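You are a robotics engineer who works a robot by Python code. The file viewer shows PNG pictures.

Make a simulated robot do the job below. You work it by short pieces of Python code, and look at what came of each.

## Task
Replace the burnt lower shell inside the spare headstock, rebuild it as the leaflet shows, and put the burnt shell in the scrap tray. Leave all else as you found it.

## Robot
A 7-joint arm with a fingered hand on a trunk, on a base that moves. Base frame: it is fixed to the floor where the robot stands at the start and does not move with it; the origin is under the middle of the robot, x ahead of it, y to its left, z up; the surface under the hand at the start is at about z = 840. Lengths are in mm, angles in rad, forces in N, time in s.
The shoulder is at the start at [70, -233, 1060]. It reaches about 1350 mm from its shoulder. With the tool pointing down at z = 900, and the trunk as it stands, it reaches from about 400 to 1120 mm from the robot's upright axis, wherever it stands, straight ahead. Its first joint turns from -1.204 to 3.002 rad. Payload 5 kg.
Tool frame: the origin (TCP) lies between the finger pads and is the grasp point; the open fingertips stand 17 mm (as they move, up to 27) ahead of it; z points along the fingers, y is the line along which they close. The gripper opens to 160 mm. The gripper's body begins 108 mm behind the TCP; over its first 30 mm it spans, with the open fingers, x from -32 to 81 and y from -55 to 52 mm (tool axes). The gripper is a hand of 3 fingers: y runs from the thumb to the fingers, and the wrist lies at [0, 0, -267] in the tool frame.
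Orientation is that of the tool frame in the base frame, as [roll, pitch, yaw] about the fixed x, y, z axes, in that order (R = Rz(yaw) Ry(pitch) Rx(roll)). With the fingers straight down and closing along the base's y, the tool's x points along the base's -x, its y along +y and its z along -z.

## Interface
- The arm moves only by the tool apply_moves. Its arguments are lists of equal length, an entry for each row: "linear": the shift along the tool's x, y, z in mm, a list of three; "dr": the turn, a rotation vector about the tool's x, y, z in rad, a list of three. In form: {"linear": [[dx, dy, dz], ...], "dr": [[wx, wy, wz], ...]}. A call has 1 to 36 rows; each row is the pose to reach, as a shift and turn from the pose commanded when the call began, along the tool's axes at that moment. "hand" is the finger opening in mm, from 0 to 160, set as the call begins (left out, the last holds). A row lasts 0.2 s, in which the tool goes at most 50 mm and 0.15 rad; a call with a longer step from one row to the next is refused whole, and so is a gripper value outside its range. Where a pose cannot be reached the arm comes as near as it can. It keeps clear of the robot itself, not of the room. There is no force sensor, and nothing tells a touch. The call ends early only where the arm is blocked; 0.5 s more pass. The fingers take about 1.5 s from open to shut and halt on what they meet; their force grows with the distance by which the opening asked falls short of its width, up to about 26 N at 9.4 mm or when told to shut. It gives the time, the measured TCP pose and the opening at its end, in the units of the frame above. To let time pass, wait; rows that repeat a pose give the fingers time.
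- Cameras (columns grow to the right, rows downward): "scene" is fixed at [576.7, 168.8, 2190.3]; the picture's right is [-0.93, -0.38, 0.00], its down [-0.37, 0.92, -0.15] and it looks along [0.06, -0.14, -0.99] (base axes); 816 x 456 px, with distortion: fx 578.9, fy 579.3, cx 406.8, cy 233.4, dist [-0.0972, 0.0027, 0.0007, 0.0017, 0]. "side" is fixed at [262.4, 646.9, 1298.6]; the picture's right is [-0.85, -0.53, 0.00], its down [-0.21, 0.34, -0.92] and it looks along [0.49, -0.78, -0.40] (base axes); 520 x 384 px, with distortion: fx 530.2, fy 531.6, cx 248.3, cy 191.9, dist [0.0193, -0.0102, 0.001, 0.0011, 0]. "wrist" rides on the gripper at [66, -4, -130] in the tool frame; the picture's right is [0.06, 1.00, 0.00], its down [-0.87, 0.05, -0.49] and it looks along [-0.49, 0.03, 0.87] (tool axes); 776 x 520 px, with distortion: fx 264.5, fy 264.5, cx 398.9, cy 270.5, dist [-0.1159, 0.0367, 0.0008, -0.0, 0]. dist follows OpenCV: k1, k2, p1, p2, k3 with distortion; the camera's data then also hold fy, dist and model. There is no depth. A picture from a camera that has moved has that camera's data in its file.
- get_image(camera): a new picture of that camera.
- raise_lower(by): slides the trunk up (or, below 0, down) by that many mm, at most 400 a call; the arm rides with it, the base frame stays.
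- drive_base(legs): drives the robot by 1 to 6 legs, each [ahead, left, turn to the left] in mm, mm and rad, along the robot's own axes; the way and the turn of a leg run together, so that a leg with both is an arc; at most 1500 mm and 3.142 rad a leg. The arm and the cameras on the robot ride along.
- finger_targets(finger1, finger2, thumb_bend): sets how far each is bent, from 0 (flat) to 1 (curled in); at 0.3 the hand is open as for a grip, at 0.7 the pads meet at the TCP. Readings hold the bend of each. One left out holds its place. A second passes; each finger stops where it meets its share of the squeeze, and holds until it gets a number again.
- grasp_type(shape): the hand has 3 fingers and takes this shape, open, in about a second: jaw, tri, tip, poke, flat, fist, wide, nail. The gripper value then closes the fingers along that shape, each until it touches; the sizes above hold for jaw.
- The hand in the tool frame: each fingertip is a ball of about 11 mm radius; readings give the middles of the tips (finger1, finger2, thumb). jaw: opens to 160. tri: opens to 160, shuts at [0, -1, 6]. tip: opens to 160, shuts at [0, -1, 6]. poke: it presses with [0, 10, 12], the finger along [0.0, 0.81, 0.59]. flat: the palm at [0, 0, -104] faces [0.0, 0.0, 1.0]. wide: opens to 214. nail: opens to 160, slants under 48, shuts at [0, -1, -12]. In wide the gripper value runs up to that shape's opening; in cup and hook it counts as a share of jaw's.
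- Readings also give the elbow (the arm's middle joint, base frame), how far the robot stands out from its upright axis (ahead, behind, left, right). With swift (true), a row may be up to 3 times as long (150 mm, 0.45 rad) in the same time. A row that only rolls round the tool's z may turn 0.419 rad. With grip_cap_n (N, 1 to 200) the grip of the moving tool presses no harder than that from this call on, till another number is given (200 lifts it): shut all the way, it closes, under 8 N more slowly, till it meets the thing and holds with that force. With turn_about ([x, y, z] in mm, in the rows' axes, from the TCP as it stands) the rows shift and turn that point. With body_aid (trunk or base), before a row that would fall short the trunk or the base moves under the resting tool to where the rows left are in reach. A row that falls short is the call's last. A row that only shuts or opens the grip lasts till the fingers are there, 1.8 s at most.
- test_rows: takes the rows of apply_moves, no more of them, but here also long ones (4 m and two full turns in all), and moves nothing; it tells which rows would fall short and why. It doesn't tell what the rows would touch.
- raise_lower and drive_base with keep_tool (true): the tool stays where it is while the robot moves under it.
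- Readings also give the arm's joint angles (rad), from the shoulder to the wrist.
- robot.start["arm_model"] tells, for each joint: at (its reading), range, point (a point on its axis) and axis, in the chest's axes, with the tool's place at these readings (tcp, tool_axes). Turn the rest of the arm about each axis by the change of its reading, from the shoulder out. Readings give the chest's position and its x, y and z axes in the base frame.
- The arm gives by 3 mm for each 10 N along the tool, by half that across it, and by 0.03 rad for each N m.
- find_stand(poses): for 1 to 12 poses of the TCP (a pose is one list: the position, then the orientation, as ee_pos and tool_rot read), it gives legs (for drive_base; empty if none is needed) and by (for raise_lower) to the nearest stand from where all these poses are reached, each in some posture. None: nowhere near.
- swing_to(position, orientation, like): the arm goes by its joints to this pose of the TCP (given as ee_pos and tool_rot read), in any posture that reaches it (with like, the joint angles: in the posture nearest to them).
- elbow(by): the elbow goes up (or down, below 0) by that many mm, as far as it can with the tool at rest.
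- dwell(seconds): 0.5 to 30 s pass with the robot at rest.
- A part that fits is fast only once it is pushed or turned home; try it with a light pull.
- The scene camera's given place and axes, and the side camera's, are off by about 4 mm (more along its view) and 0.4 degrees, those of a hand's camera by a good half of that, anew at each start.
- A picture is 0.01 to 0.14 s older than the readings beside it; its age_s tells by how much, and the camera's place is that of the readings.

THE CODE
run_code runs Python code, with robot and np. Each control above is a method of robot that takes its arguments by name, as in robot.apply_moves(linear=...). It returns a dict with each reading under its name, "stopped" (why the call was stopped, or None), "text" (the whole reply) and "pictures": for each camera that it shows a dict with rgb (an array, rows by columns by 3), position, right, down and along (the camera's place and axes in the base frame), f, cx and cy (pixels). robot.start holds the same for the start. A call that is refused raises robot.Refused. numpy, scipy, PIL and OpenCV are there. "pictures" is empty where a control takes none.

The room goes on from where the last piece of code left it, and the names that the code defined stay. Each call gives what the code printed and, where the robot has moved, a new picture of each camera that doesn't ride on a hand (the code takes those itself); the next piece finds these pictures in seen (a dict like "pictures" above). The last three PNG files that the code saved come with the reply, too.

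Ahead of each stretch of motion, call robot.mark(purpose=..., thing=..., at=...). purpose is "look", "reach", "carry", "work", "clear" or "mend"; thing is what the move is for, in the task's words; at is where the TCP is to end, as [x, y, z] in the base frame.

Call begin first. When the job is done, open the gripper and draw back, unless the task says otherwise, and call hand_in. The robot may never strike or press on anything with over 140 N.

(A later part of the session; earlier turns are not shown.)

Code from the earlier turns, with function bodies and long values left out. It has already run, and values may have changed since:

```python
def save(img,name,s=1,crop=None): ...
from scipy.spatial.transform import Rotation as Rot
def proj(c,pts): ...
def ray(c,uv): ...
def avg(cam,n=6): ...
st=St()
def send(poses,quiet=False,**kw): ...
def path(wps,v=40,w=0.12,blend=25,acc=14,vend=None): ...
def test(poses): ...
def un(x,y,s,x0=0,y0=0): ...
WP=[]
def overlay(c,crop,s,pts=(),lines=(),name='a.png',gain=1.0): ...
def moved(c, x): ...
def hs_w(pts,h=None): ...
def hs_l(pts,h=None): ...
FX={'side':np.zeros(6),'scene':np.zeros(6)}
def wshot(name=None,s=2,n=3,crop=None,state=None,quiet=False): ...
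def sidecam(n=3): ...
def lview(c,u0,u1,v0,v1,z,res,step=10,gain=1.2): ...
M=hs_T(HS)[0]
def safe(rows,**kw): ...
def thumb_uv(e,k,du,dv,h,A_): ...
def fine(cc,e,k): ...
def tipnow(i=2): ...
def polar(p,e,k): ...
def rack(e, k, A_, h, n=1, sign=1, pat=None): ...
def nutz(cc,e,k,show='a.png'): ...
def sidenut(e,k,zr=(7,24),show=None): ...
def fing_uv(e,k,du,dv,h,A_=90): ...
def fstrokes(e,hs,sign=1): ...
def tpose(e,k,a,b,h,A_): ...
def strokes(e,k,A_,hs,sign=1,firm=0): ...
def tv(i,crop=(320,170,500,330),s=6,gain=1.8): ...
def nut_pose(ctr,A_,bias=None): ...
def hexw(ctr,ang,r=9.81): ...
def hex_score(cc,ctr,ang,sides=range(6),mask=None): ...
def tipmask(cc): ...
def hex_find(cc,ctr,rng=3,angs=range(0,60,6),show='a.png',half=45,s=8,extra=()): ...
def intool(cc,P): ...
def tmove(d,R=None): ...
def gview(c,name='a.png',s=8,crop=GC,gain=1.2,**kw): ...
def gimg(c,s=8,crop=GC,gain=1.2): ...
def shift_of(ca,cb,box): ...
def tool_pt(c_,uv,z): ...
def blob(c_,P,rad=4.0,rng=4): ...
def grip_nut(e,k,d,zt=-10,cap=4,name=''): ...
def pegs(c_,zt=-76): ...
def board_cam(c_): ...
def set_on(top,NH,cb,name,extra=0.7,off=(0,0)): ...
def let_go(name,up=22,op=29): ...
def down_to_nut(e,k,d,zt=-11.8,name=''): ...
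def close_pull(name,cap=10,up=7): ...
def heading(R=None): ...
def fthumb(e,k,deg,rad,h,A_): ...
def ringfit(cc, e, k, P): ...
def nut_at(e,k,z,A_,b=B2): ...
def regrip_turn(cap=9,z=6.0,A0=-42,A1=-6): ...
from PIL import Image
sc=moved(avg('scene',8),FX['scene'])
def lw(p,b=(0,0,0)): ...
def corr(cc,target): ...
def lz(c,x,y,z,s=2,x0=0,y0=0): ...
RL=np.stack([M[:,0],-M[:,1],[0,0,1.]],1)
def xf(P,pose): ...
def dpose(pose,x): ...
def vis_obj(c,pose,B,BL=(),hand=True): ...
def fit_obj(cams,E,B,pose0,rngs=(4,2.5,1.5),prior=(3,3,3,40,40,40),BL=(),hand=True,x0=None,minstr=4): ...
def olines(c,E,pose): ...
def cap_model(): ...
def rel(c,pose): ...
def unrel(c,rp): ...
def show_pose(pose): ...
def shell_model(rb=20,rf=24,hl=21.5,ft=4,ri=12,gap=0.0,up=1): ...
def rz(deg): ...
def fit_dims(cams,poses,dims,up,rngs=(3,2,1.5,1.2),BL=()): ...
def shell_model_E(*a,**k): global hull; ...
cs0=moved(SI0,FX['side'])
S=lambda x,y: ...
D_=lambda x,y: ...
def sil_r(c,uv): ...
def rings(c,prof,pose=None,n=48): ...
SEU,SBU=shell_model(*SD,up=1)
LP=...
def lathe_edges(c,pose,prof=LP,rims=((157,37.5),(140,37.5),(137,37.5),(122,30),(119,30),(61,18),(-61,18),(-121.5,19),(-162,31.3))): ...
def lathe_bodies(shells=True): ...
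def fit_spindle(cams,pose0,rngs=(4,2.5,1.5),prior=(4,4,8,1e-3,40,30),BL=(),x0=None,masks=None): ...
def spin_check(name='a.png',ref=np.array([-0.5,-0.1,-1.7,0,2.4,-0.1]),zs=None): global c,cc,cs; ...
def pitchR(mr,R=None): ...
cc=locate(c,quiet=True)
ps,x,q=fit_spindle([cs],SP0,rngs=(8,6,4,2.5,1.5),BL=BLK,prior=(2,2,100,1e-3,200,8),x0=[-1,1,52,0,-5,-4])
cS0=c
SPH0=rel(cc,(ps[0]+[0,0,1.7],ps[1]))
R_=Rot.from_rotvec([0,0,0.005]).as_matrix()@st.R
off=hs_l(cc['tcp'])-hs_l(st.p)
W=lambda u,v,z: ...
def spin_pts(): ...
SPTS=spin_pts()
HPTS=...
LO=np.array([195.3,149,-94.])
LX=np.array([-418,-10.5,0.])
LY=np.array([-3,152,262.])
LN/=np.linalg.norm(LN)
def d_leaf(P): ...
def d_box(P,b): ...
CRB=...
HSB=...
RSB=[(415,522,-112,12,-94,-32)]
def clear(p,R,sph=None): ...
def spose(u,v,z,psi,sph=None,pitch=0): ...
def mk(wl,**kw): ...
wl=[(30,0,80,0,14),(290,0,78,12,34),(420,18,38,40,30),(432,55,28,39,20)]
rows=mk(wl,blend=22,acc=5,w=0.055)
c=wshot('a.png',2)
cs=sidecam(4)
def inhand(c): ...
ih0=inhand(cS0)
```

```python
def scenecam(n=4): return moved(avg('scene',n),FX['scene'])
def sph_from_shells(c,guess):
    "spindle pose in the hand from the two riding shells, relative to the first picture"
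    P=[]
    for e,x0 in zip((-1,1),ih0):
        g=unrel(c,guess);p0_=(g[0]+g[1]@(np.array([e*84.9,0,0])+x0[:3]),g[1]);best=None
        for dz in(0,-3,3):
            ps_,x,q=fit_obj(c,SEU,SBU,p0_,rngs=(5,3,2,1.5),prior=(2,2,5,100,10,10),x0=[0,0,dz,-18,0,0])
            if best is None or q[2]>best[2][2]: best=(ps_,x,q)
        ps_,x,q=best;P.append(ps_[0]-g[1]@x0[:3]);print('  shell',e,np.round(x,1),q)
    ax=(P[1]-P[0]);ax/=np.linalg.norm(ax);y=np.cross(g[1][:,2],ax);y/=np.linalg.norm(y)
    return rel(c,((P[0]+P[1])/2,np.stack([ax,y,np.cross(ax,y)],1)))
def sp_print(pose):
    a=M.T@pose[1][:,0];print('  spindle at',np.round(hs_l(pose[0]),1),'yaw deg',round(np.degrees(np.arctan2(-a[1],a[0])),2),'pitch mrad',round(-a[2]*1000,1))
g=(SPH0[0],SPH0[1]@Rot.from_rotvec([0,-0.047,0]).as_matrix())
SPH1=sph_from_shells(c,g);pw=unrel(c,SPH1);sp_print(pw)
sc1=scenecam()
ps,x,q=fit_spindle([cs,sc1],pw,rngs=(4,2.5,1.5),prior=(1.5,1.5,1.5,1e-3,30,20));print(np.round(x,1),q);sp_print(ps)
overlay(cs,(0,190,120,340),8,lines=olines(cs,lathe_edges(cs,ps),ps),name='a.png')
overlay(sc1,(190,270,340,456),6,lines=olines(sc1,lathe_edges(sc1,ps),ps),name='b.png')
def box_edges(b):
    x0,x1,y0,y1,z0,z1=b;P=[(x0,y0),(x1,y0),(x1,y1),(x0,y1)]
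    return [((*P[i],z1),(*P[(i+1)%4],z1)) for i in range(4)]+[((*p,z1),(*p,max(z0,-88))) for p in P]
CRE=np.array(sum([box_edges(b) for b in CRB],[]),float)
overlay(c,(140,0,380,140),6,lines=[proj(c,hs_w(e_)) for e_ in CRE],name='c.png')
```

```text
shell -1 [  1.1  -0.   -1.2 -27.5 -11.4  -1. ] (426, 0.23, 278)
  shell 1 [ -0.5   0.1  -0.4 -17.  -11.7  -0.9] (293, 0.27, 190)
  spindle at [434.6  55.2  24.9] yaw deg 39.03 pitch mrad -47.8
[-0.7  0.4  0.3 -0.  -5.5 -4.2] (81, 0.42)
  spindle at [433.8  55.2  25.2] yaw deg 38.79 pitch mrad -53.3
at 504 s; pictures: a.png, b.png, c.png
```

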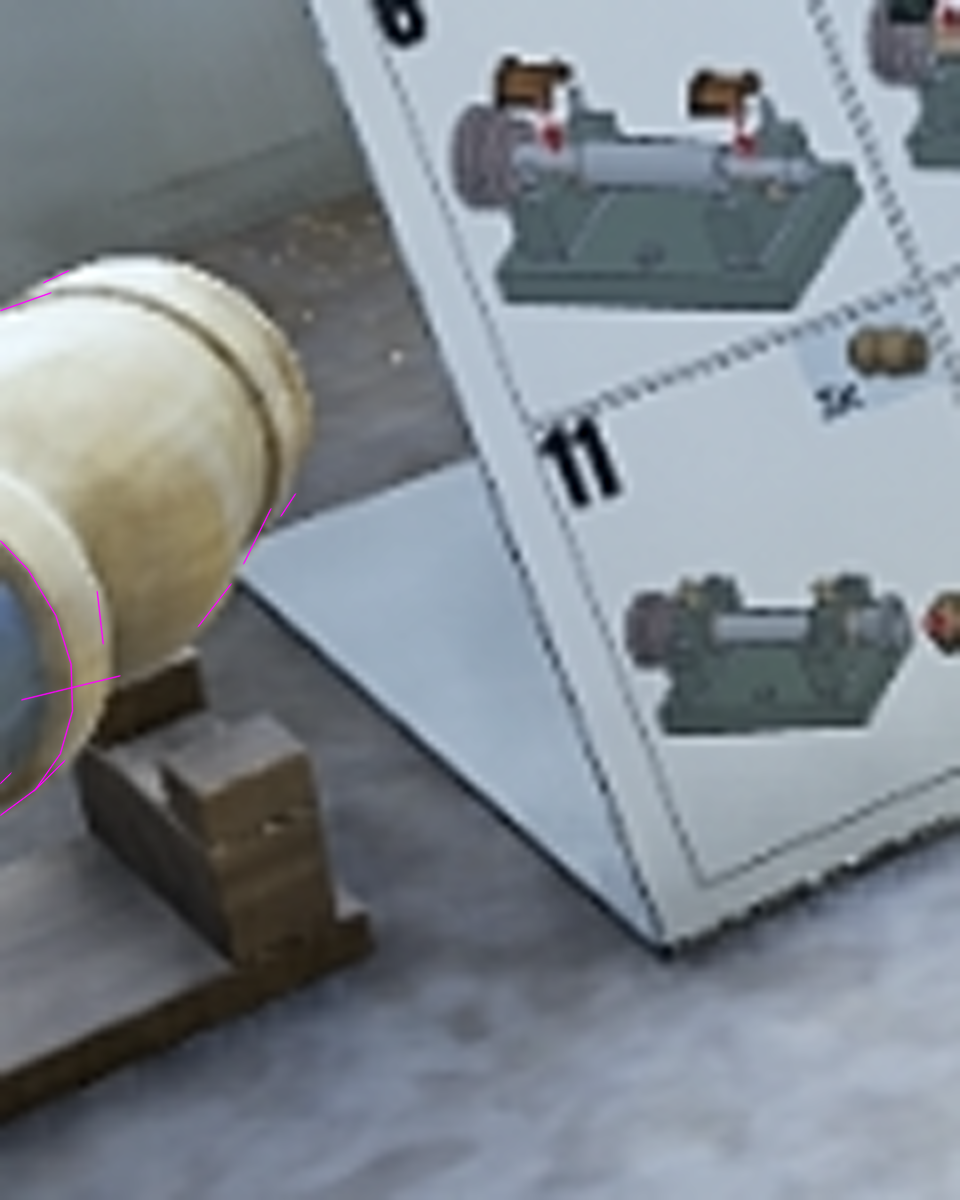

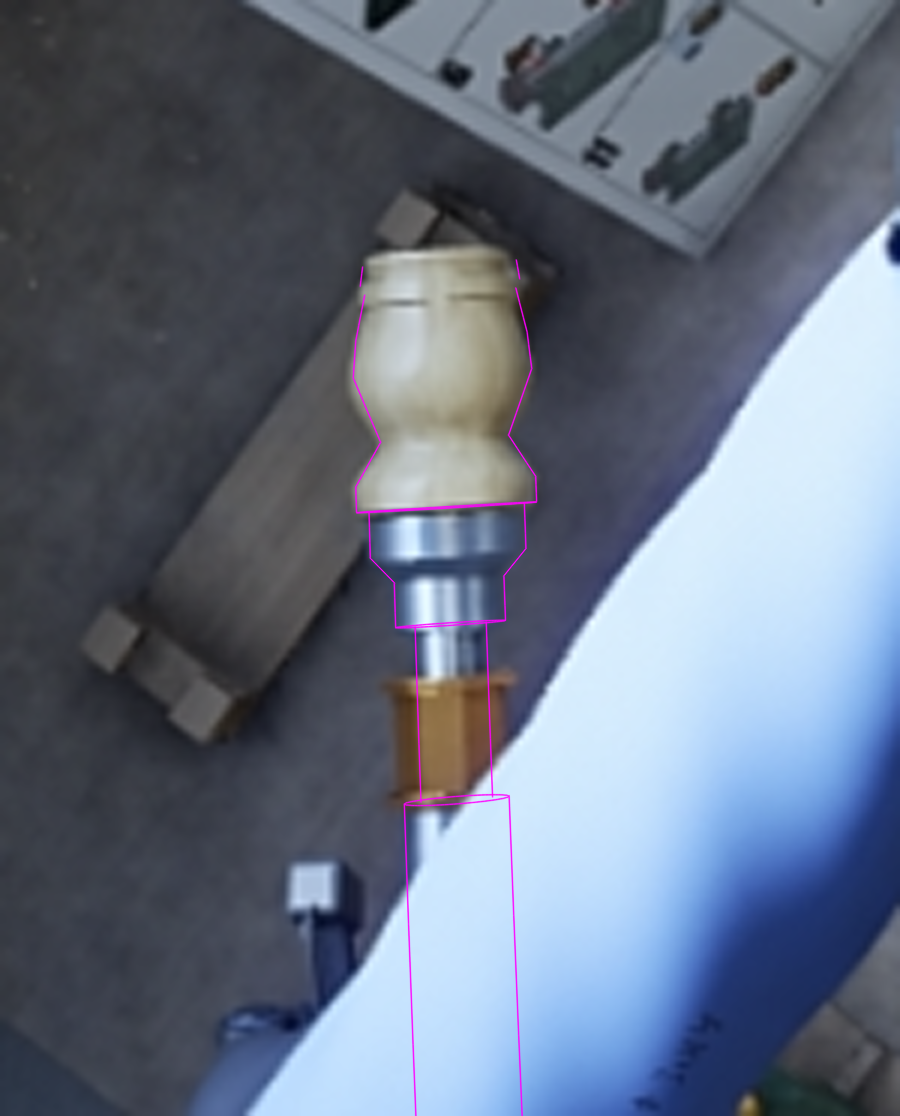

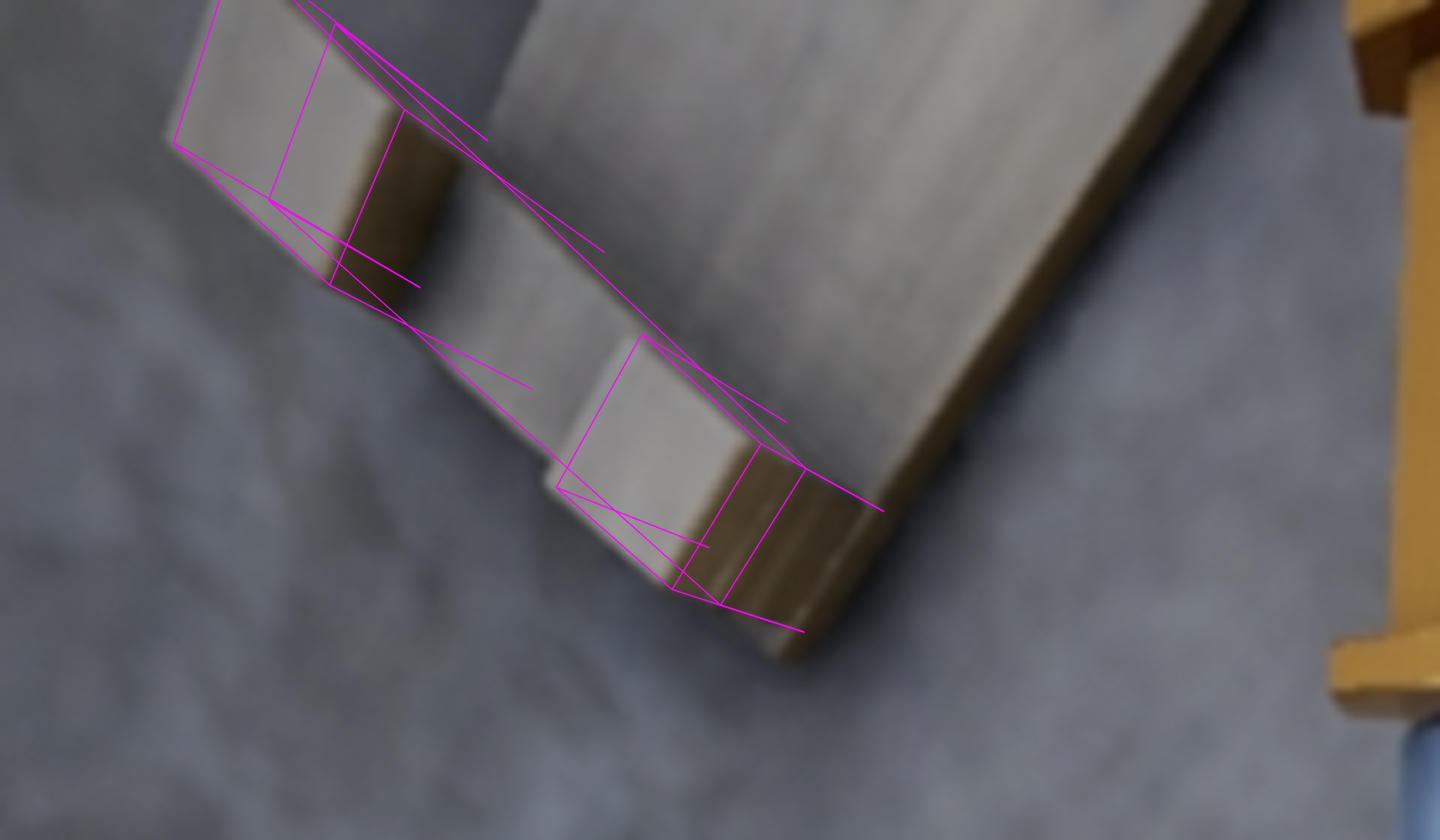

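```python
def mk(wl,sph,bias=(0,0,0),**kw):
    out=[]
    for w in wl:
        p,R=spose(*w[:4],sph=sph,pitch=w[5]);out.append((p-M@np.array(bias,float),R,w[4]))
    return path(out,**kw)
wl=[(440,108,20,38,20,0),(405,215,5,18,24,12),(350,260,-5,3,18,18),(340,249,-17,0,12,22)]
rows=mk(wl,SPH1,bias=(1,1,-1),blend=20,acc=4,w=0.05)
for dp in(0,-0.03,-0.06):
    s2=(SPH1[0],SPH1[1]@Rot.from_rotvec([0,dp,0]).as_matrix());print(len(rows),np.min([clear(*r_,sph=s2) for r_ in rows],0))
safe(rows)
c=wshot('a.png',2);cs=sidecam(4);sc1=scenecam()
g=(SPH1[0],SPH1[1]@Rot.from_rotvec([0,-0.02,0]).as_matrix())
SPH2=sph_from_shells(c,g);pw=unrel(c,SPH2);sp_print(pw)
overlay(cs,(0,210,130,360),8,lines=olines(cs,lathe_edges(cs,pw),pw),name='b.png')
overlay(c,(250,0,560,430),3,lines=[proj(c,hs_w(e_)) for e_ in CRE],name='c.png')
```

```text
21 [ 12  15 156  25]
21 [ 14  17 156  29]
21 [ 17  19 156  30]
t 509.1 pos [921.5 374.3 914.6] H [350.62 243.41 914.6 ] err [-0.69  0.5  -1.44] rot err [-1.3 -1.4  1.6] open 24.6 stop None
   tips [[15.4, 25.0, 7.2], [-15.5, 23.0, 5.6], [-0.3, -22.6, 4.4]] q [1.688, -0.197, -2.194, 0.829, -1.288, 0.459, -0.332]
pic 184 tcp local [349.35 249.92 -21.46] off cmd [ 1.25  0.94 -2.46] rot [-1.2 -4.4  2.8]
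  shell -1 [  0.7  -0.4  -0.3 -33.1  -8.6   1.6] (403, 0.16, 292)
  shell 1 [ -2.    0.1   1.2 -21.9 -10.9   0.3] (275, 0.26, 171)
  spindle at [339.6 249.1 -18. ] yaw deg 0.31 pitch mrad -7.0
at 509 s; pictures: scene, side, a.png, b.png, c.png
```

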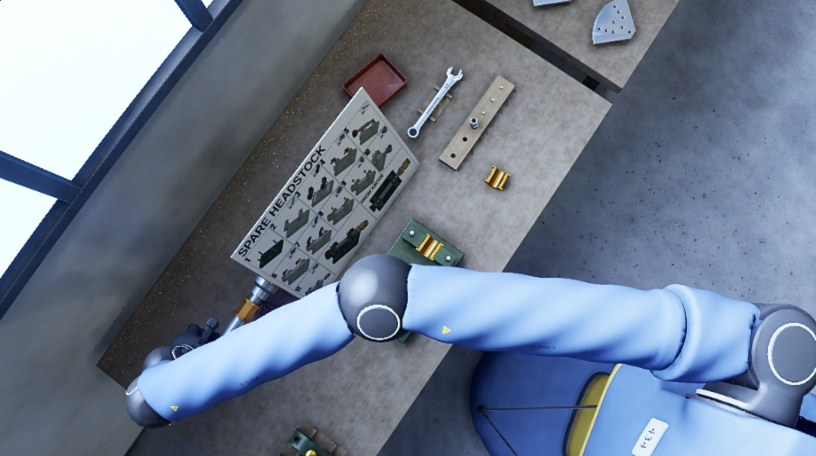

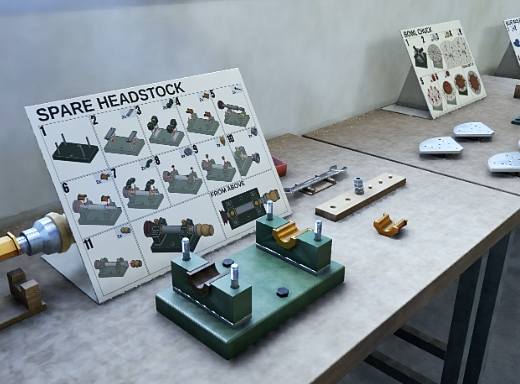

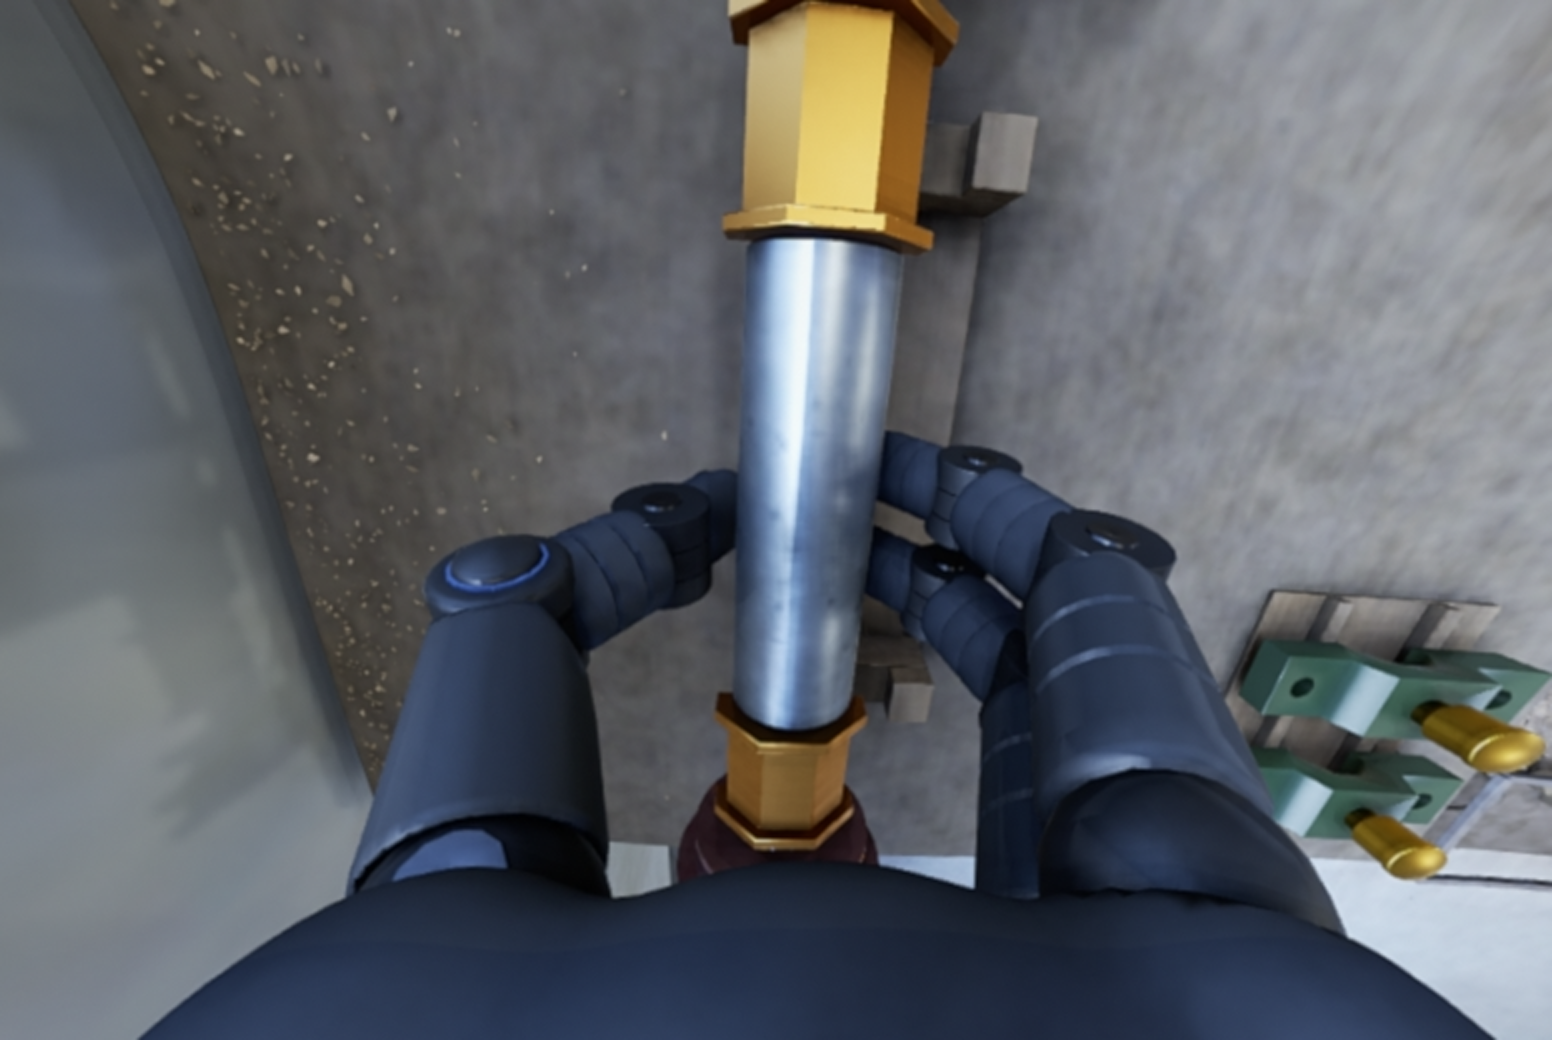

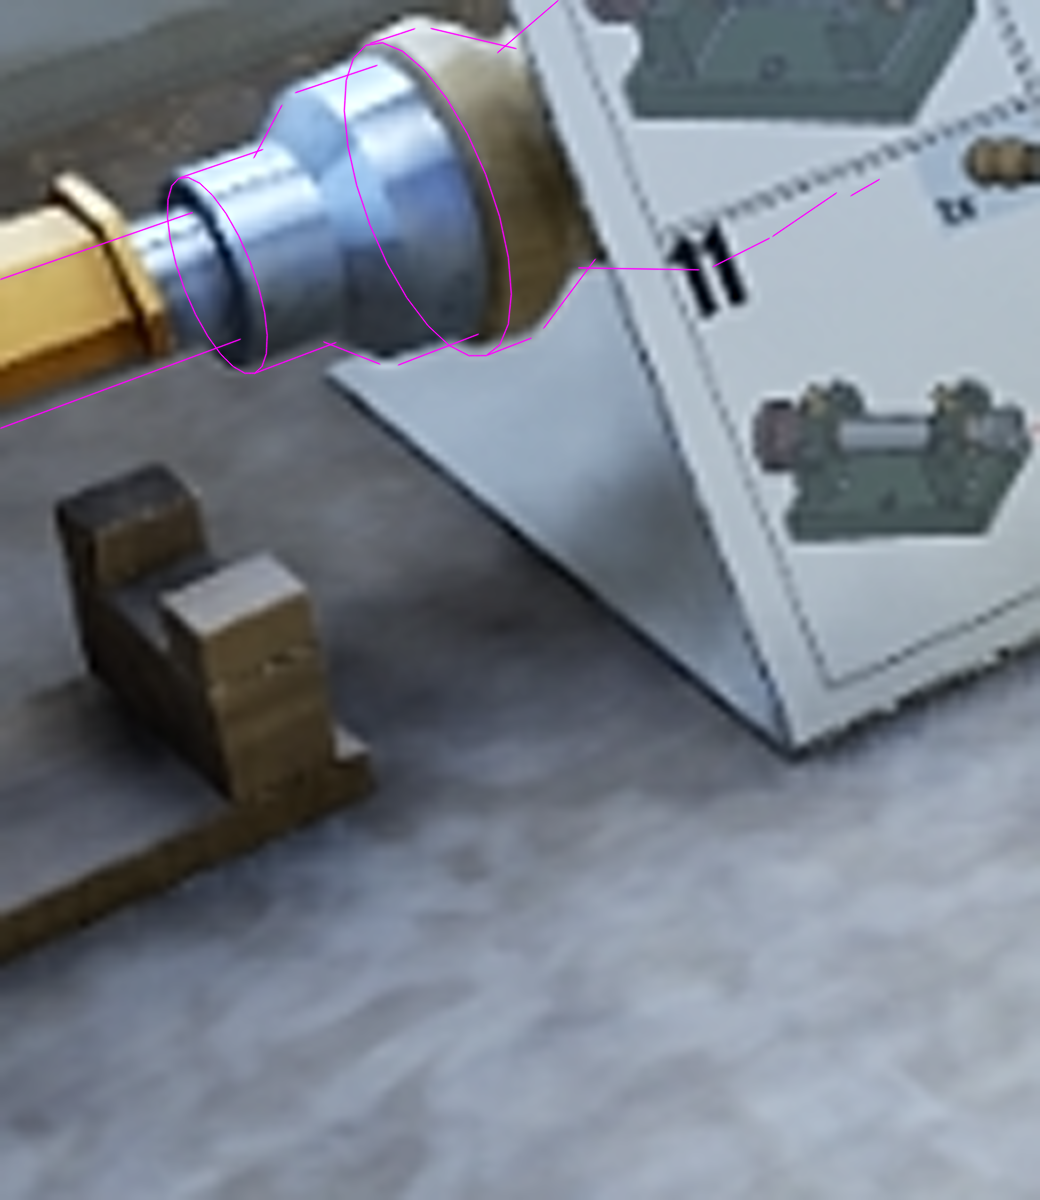

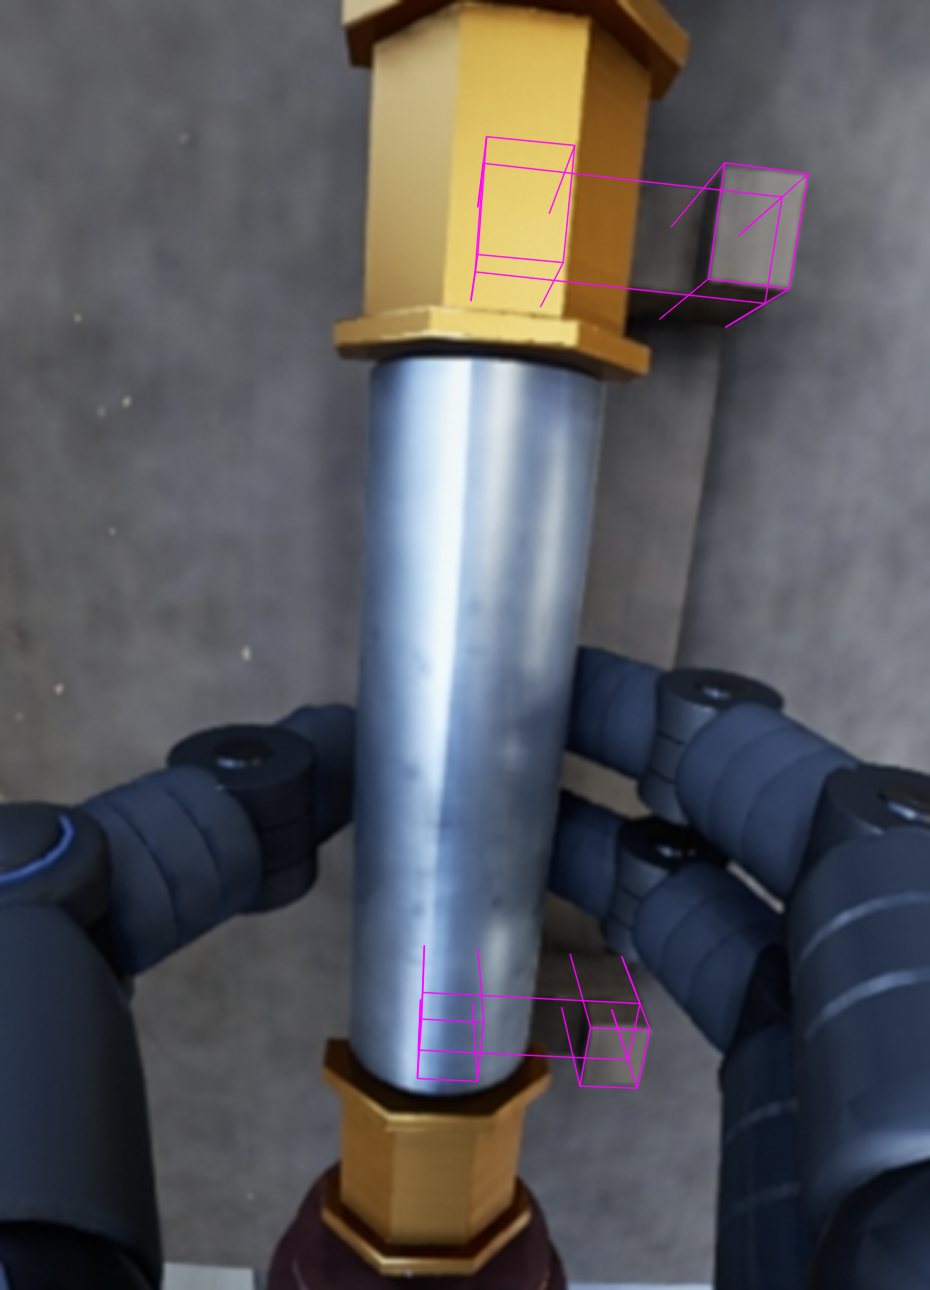

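```python
a=np.array(lview(sc,-350,500,60,450,-94,0.6,50));b=np.array(lview(sc1,-350,500,60,450,-94,0.6,50))
Image.fromarray(np.vstack([a,b])).save('a.png')
save((255*(cs0['rgb']/255.)**0.6).astype(np.uint8),'b.png',9,(385,5,520,130))
Pg=hs_w([110,270,-60]);best=[]
for i,c_ in enumerate(WP):
    o=hs_l(c_['position']);uv=proj(c_,Pg)[0];d=Pg-c_['position']
    if (o-LO)@LN*np.sign((np.array([110,270,-60])-LO)@LN)>0 and d@c_['along']>0.4*np.linalg.norm(d) and 0<uv[0]<776 and 0<uv[1]<450: best.append((i,np.round(uv),np.round(o)))
print(best)
print(lz(cs,793,760,-94.5,8,0,210),lz(cs,328,375,-94.5,8,0,210))
```

```text
[]
[173.4 143.  -94.5] [169.6 332.2 -94.5]
at 509 s; pictures: a.png, b.png
```

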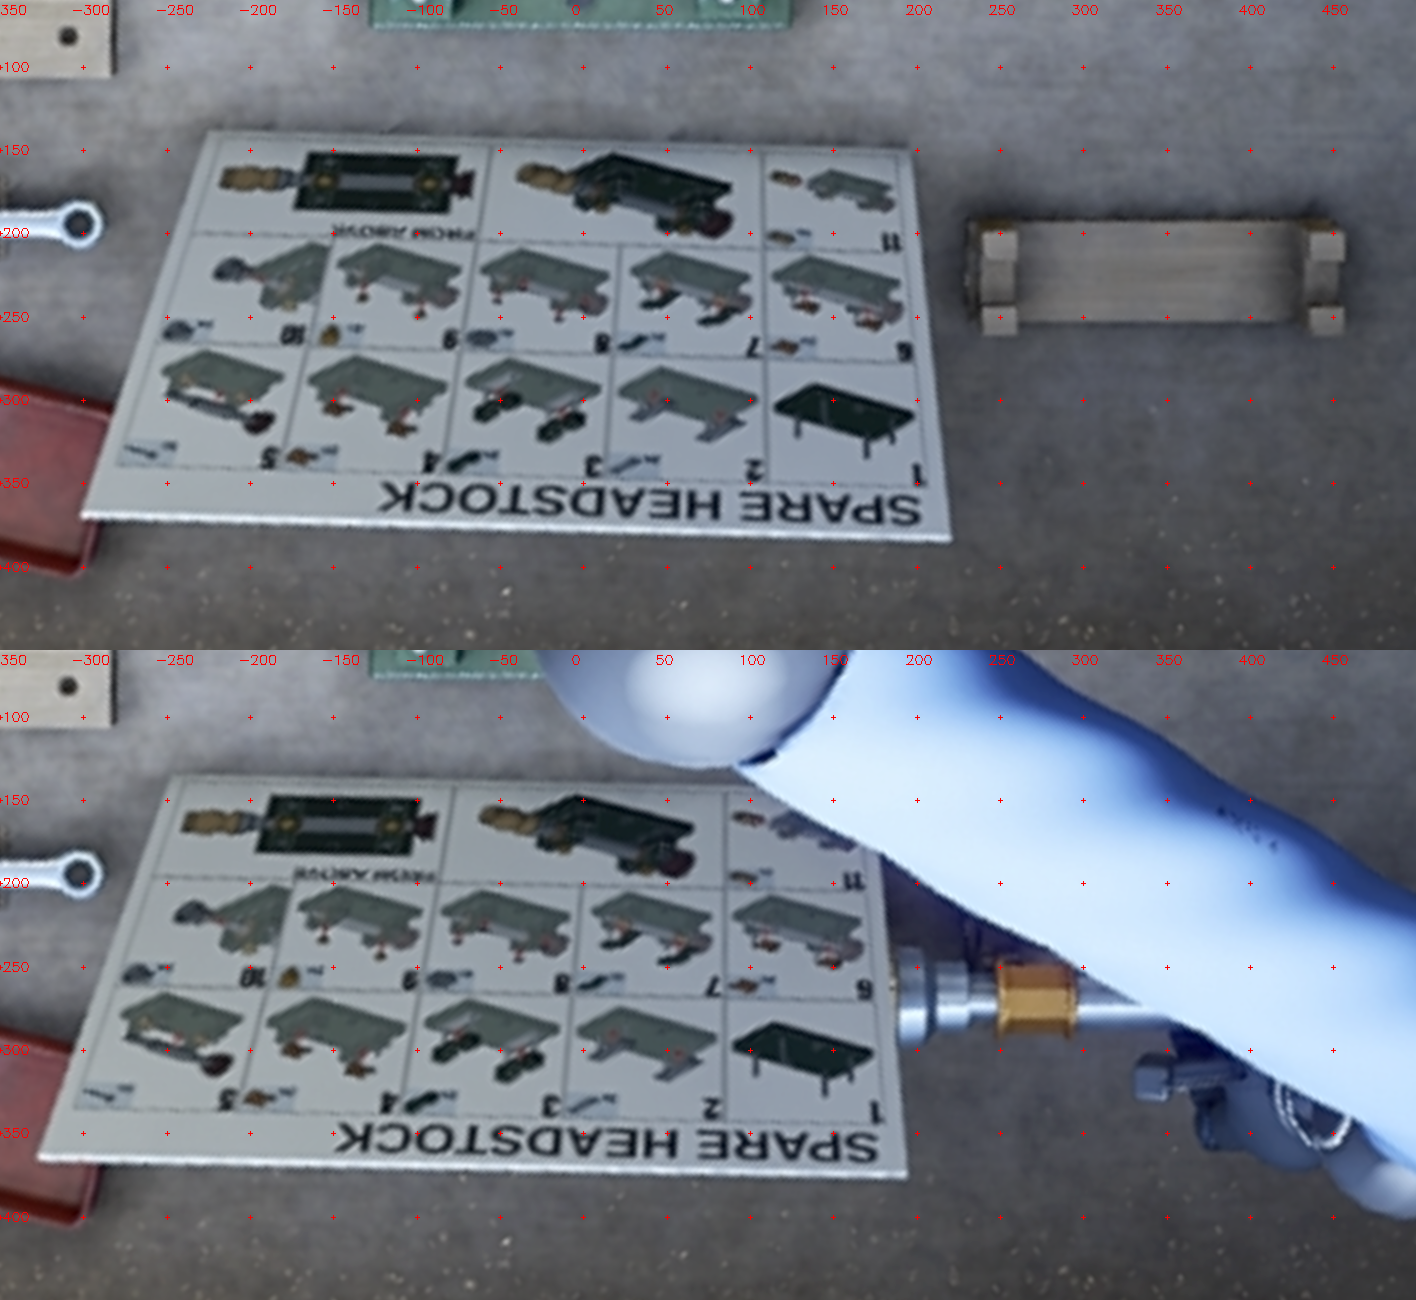

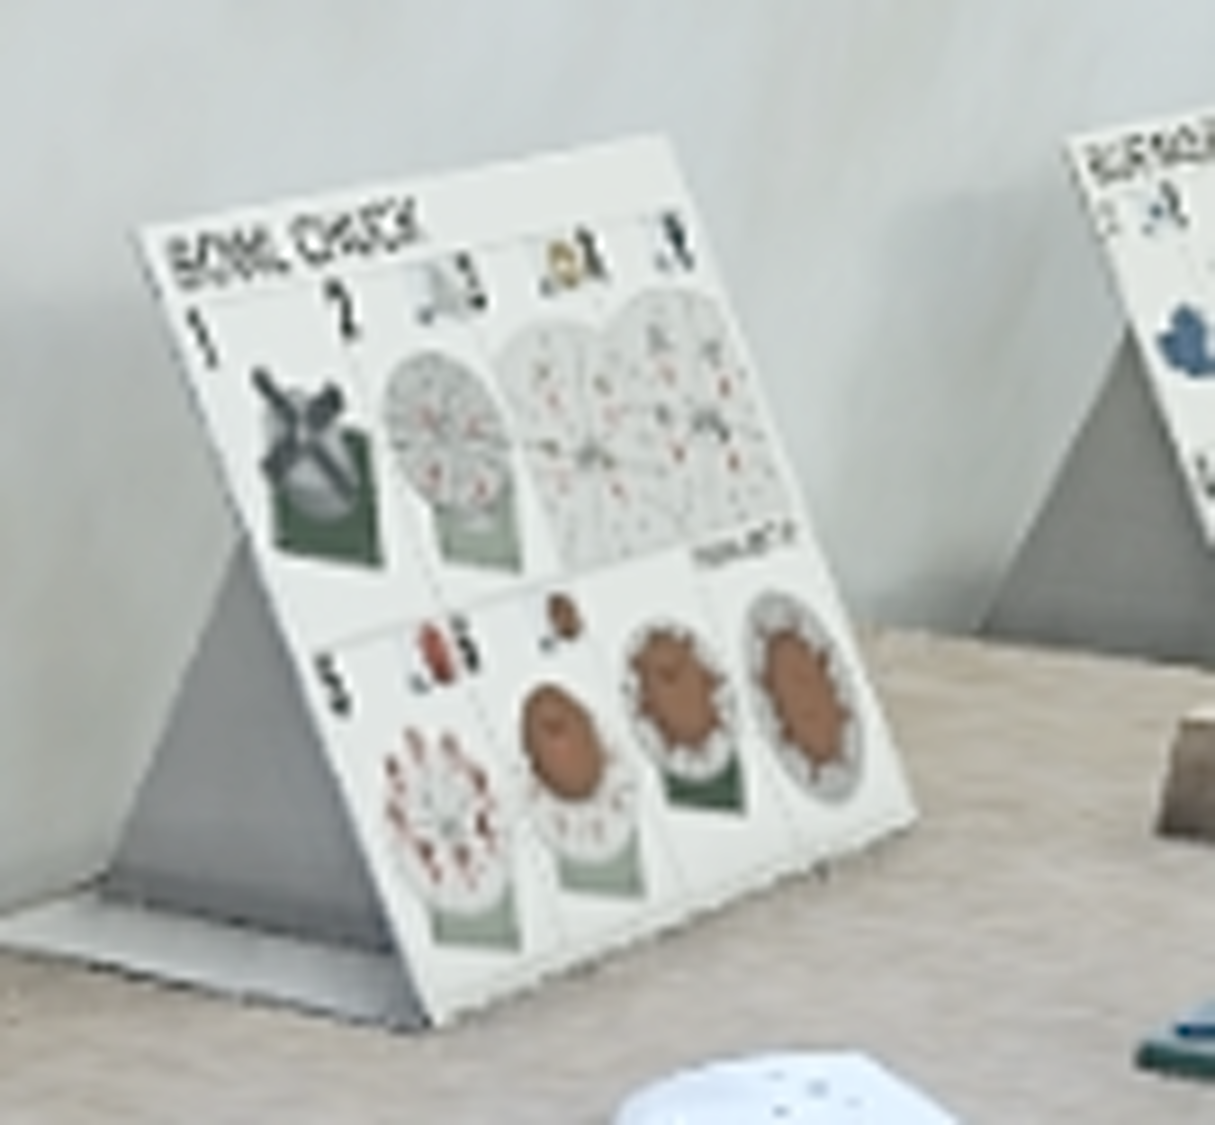

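```python
def on_u(c,uv,u):
    o,d=ray(c,uv);o=hs_l(o);d=M.T@d;return np.round(o+d*(u-o[0])/d[0],1)
print('notch floor',on_u(cs0,un(152,465,12,0,245),253.4),on_u(cs0,un(135,388,12,0,245),253.4),on_u(cs0,un(308,405,12,0,245),234),on_u(cs0,un(300,320,12,0,245),234))
LO=np.array([173,143,-94.]);LX=np.array([-418,-8,0.])
bias=hs_l(c['tcp'])-hs_l(st.p);print(bias)
wl=[(345,243,-22,0.1,6,4),(345,224,-38,0,8,6),(345,221.3,-45,0,4,8),(345,221.3,-51,0,3,10)]
rows=mk(wl,SPH2,bias=(0.5,1,-1.5),blend=3,acc=3,w=0.03)
print(len(rows),[clear(p+M@np.array([.5,1,-1.5]),R,sph=SPH2)[:2] for p,R in rows])
safe(rows)
c=wshot('a.png',2);cs=sidecam(4)
g=(SPH2[0],SPH2[1]@Rot.from_rotvec([0,-0.01,0]).as_matrix())
SPH3=sph_from_shells(c,g);pw=unrel(c,SPH3);sp_print(pw)
overlay(cs,(0,230,130,360),8,lines=olines(cs,lathe_edges(cs,pw),pw),name='b.png')
```

```text
notch floor [253.4 235.2 -62.8] [253.4 235.4 -52.2] [234.  236.6 -64.1] [234.  233.7 -50.8]
[ 1.25  0.94 -2.46]
11 [[20, 18], [18, 18], [16, 14], [14, 10], [11, 6], [9, 5], [9, 3], [9, 2], [10, 2], [11, 1], [12, -1]]
t 511.8 pos [896.2 386.9 879.6] H [357.39 215.97 879.6 ] err [-0.11  1.2  -2.29] rot err [2.1 4.  2.1] open 24.6 stop None
   tips [[15.4, 25.0, 7.2], [-14.9, 21.8, 5.9], [-0.3, -22.6, 4.4]] q [1.656, -0.201, -2.182, 0.876, -1.279, 0.41, -0.279]
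pic 185 tcp local [354.24 222.2  -53.69] off cmd [ 0.07  1.04 -0.54] rot [ 2.9 -0.2  4.1]
  shell -1 [ 1.4  0.4  0.1 -7.8 -2.4 -1.4] (412, 0.18, 289)
  shell 1 [-1.9  0.3  0.1 -1.6  0.6  0. ] (267, 0.19, 181)
  spindle at [344.3 221.1 -49.9] yaw deg 0.2 pitch mrad -3.1
at 512 s; pictures: scene, side, a.png, b.png
```

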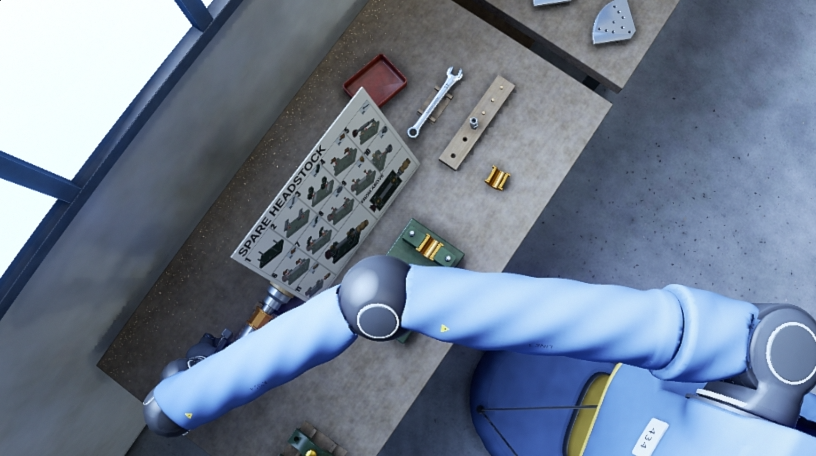

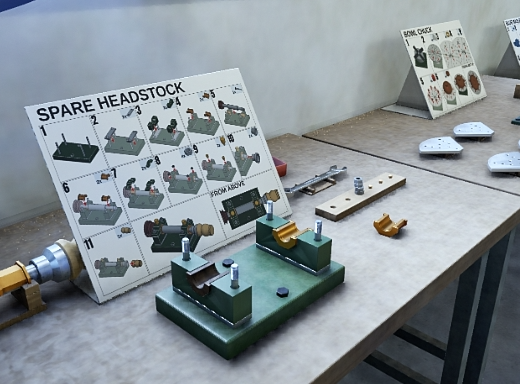

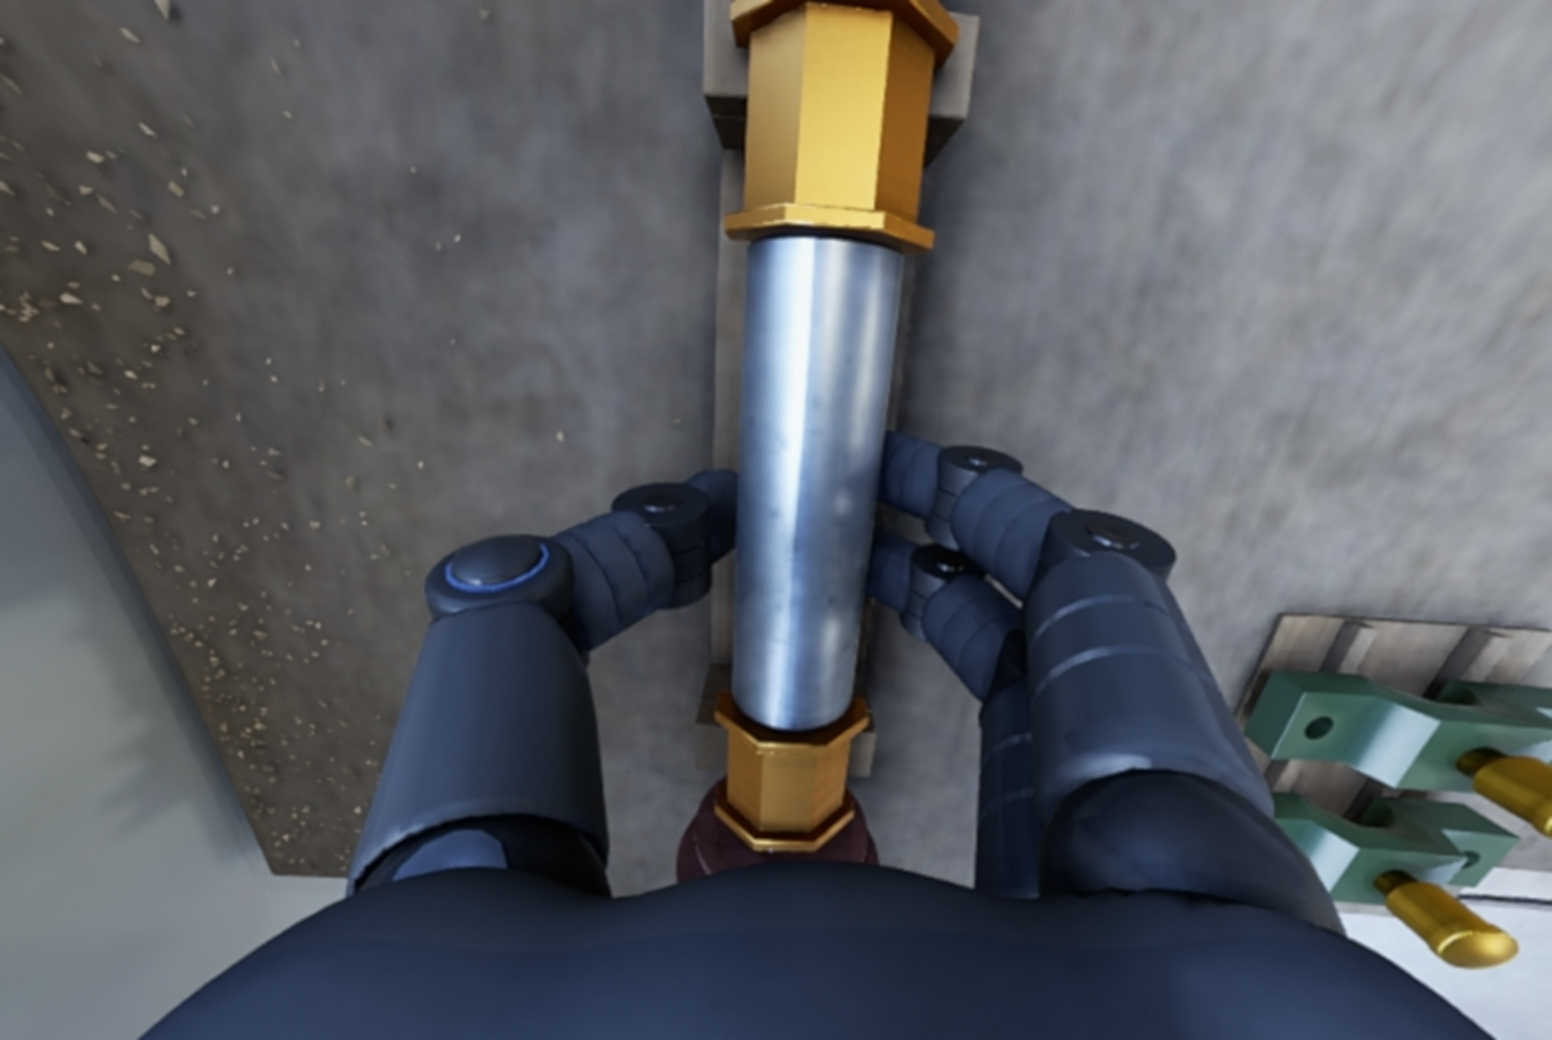

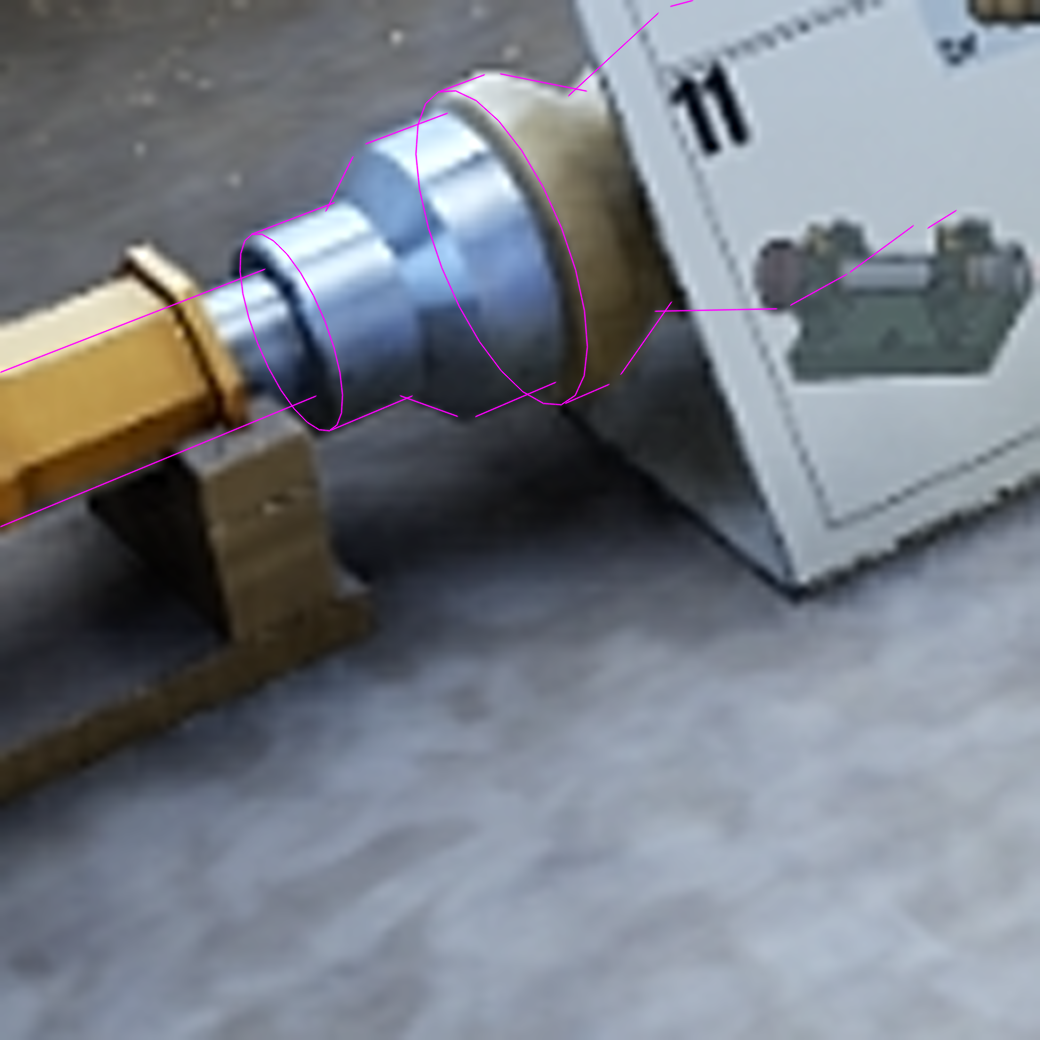

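```python
send([(st.p+[0,0,z],st.R) for z in (-1.5,-3,-4)])
SPIN_PARK=(st.p.copy(),st.R.copy(),np.array(st.last['ee_pos']))
robot.mark(purpose='clear',thing='spindle',at=lw([354,221,0]).tolist())
send([(st.p,st.R)],hand=56)
c=wshot('a.png',2);cs=sidecam(4)
SPH4=sph_from_shells(c,SPH3);SPIN_AT=unrel(c,SPH4);sp_print(SPIN_AT);cSrel=c
overlay(cs,(0,230,130,360),8,lines=olines(cs,lathe_edges(cs,SPIN_AT),SPIN_AT),name='b.png')
save((255*(WP[153]['rgb']/255.)**0.6).astype(np.uint8),'c.png',10,(330,205,480,325))
```

```text
t 512.4 pos [896.4 386.5 879.1] H [357.04 216.25 879.1 ] err [0.09 0.8  1.21] rot err [2.1 4.  2.1] open 24.6 stop None
   tips [[15.4, 25.0, 7.2], [-14.9, 21.8, 5.9], [-0.3, -22.6, 4.4]] q [1.653, -0.202, -2.183, 0.869, -1.279, 0.412, -0.283]
t 514.7 pos [897. 387. 876.] H [357.66 216.73 876.  ] err [ 0.69  1.3  -1.89] rot err [-2.   3.8  3.3] open 55.5 stop None
   tips [[14.8, 38.0, 7.0], [-14.9, 37.6, 5.3], [0.3, -39.8, 5.5]] q [1.644, -0.211, -2.192, 0.848, -1.281, 0.417, -0.291]
pic 186 tcp local [354.5  220.98 -57.97] off cmd [ 0.33 -0.17 -0.81] rot [-0.6  3.1  3.5]
  shell -1 [ 1.6 -0.4  3.5 -5.4 -2.4 -2.5] (401, 0.16, 301)
  shell 1 [-1.6 -0.5  4.3  1.1 -2.  -0.5] (241, 0.24, 156)
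  spindle at [344.6 220.3 -50.3] yaw deg 0.12 pitch mrad -3.3
at 515 s; pictures: scene, side, a.png, b.png, c.png
```

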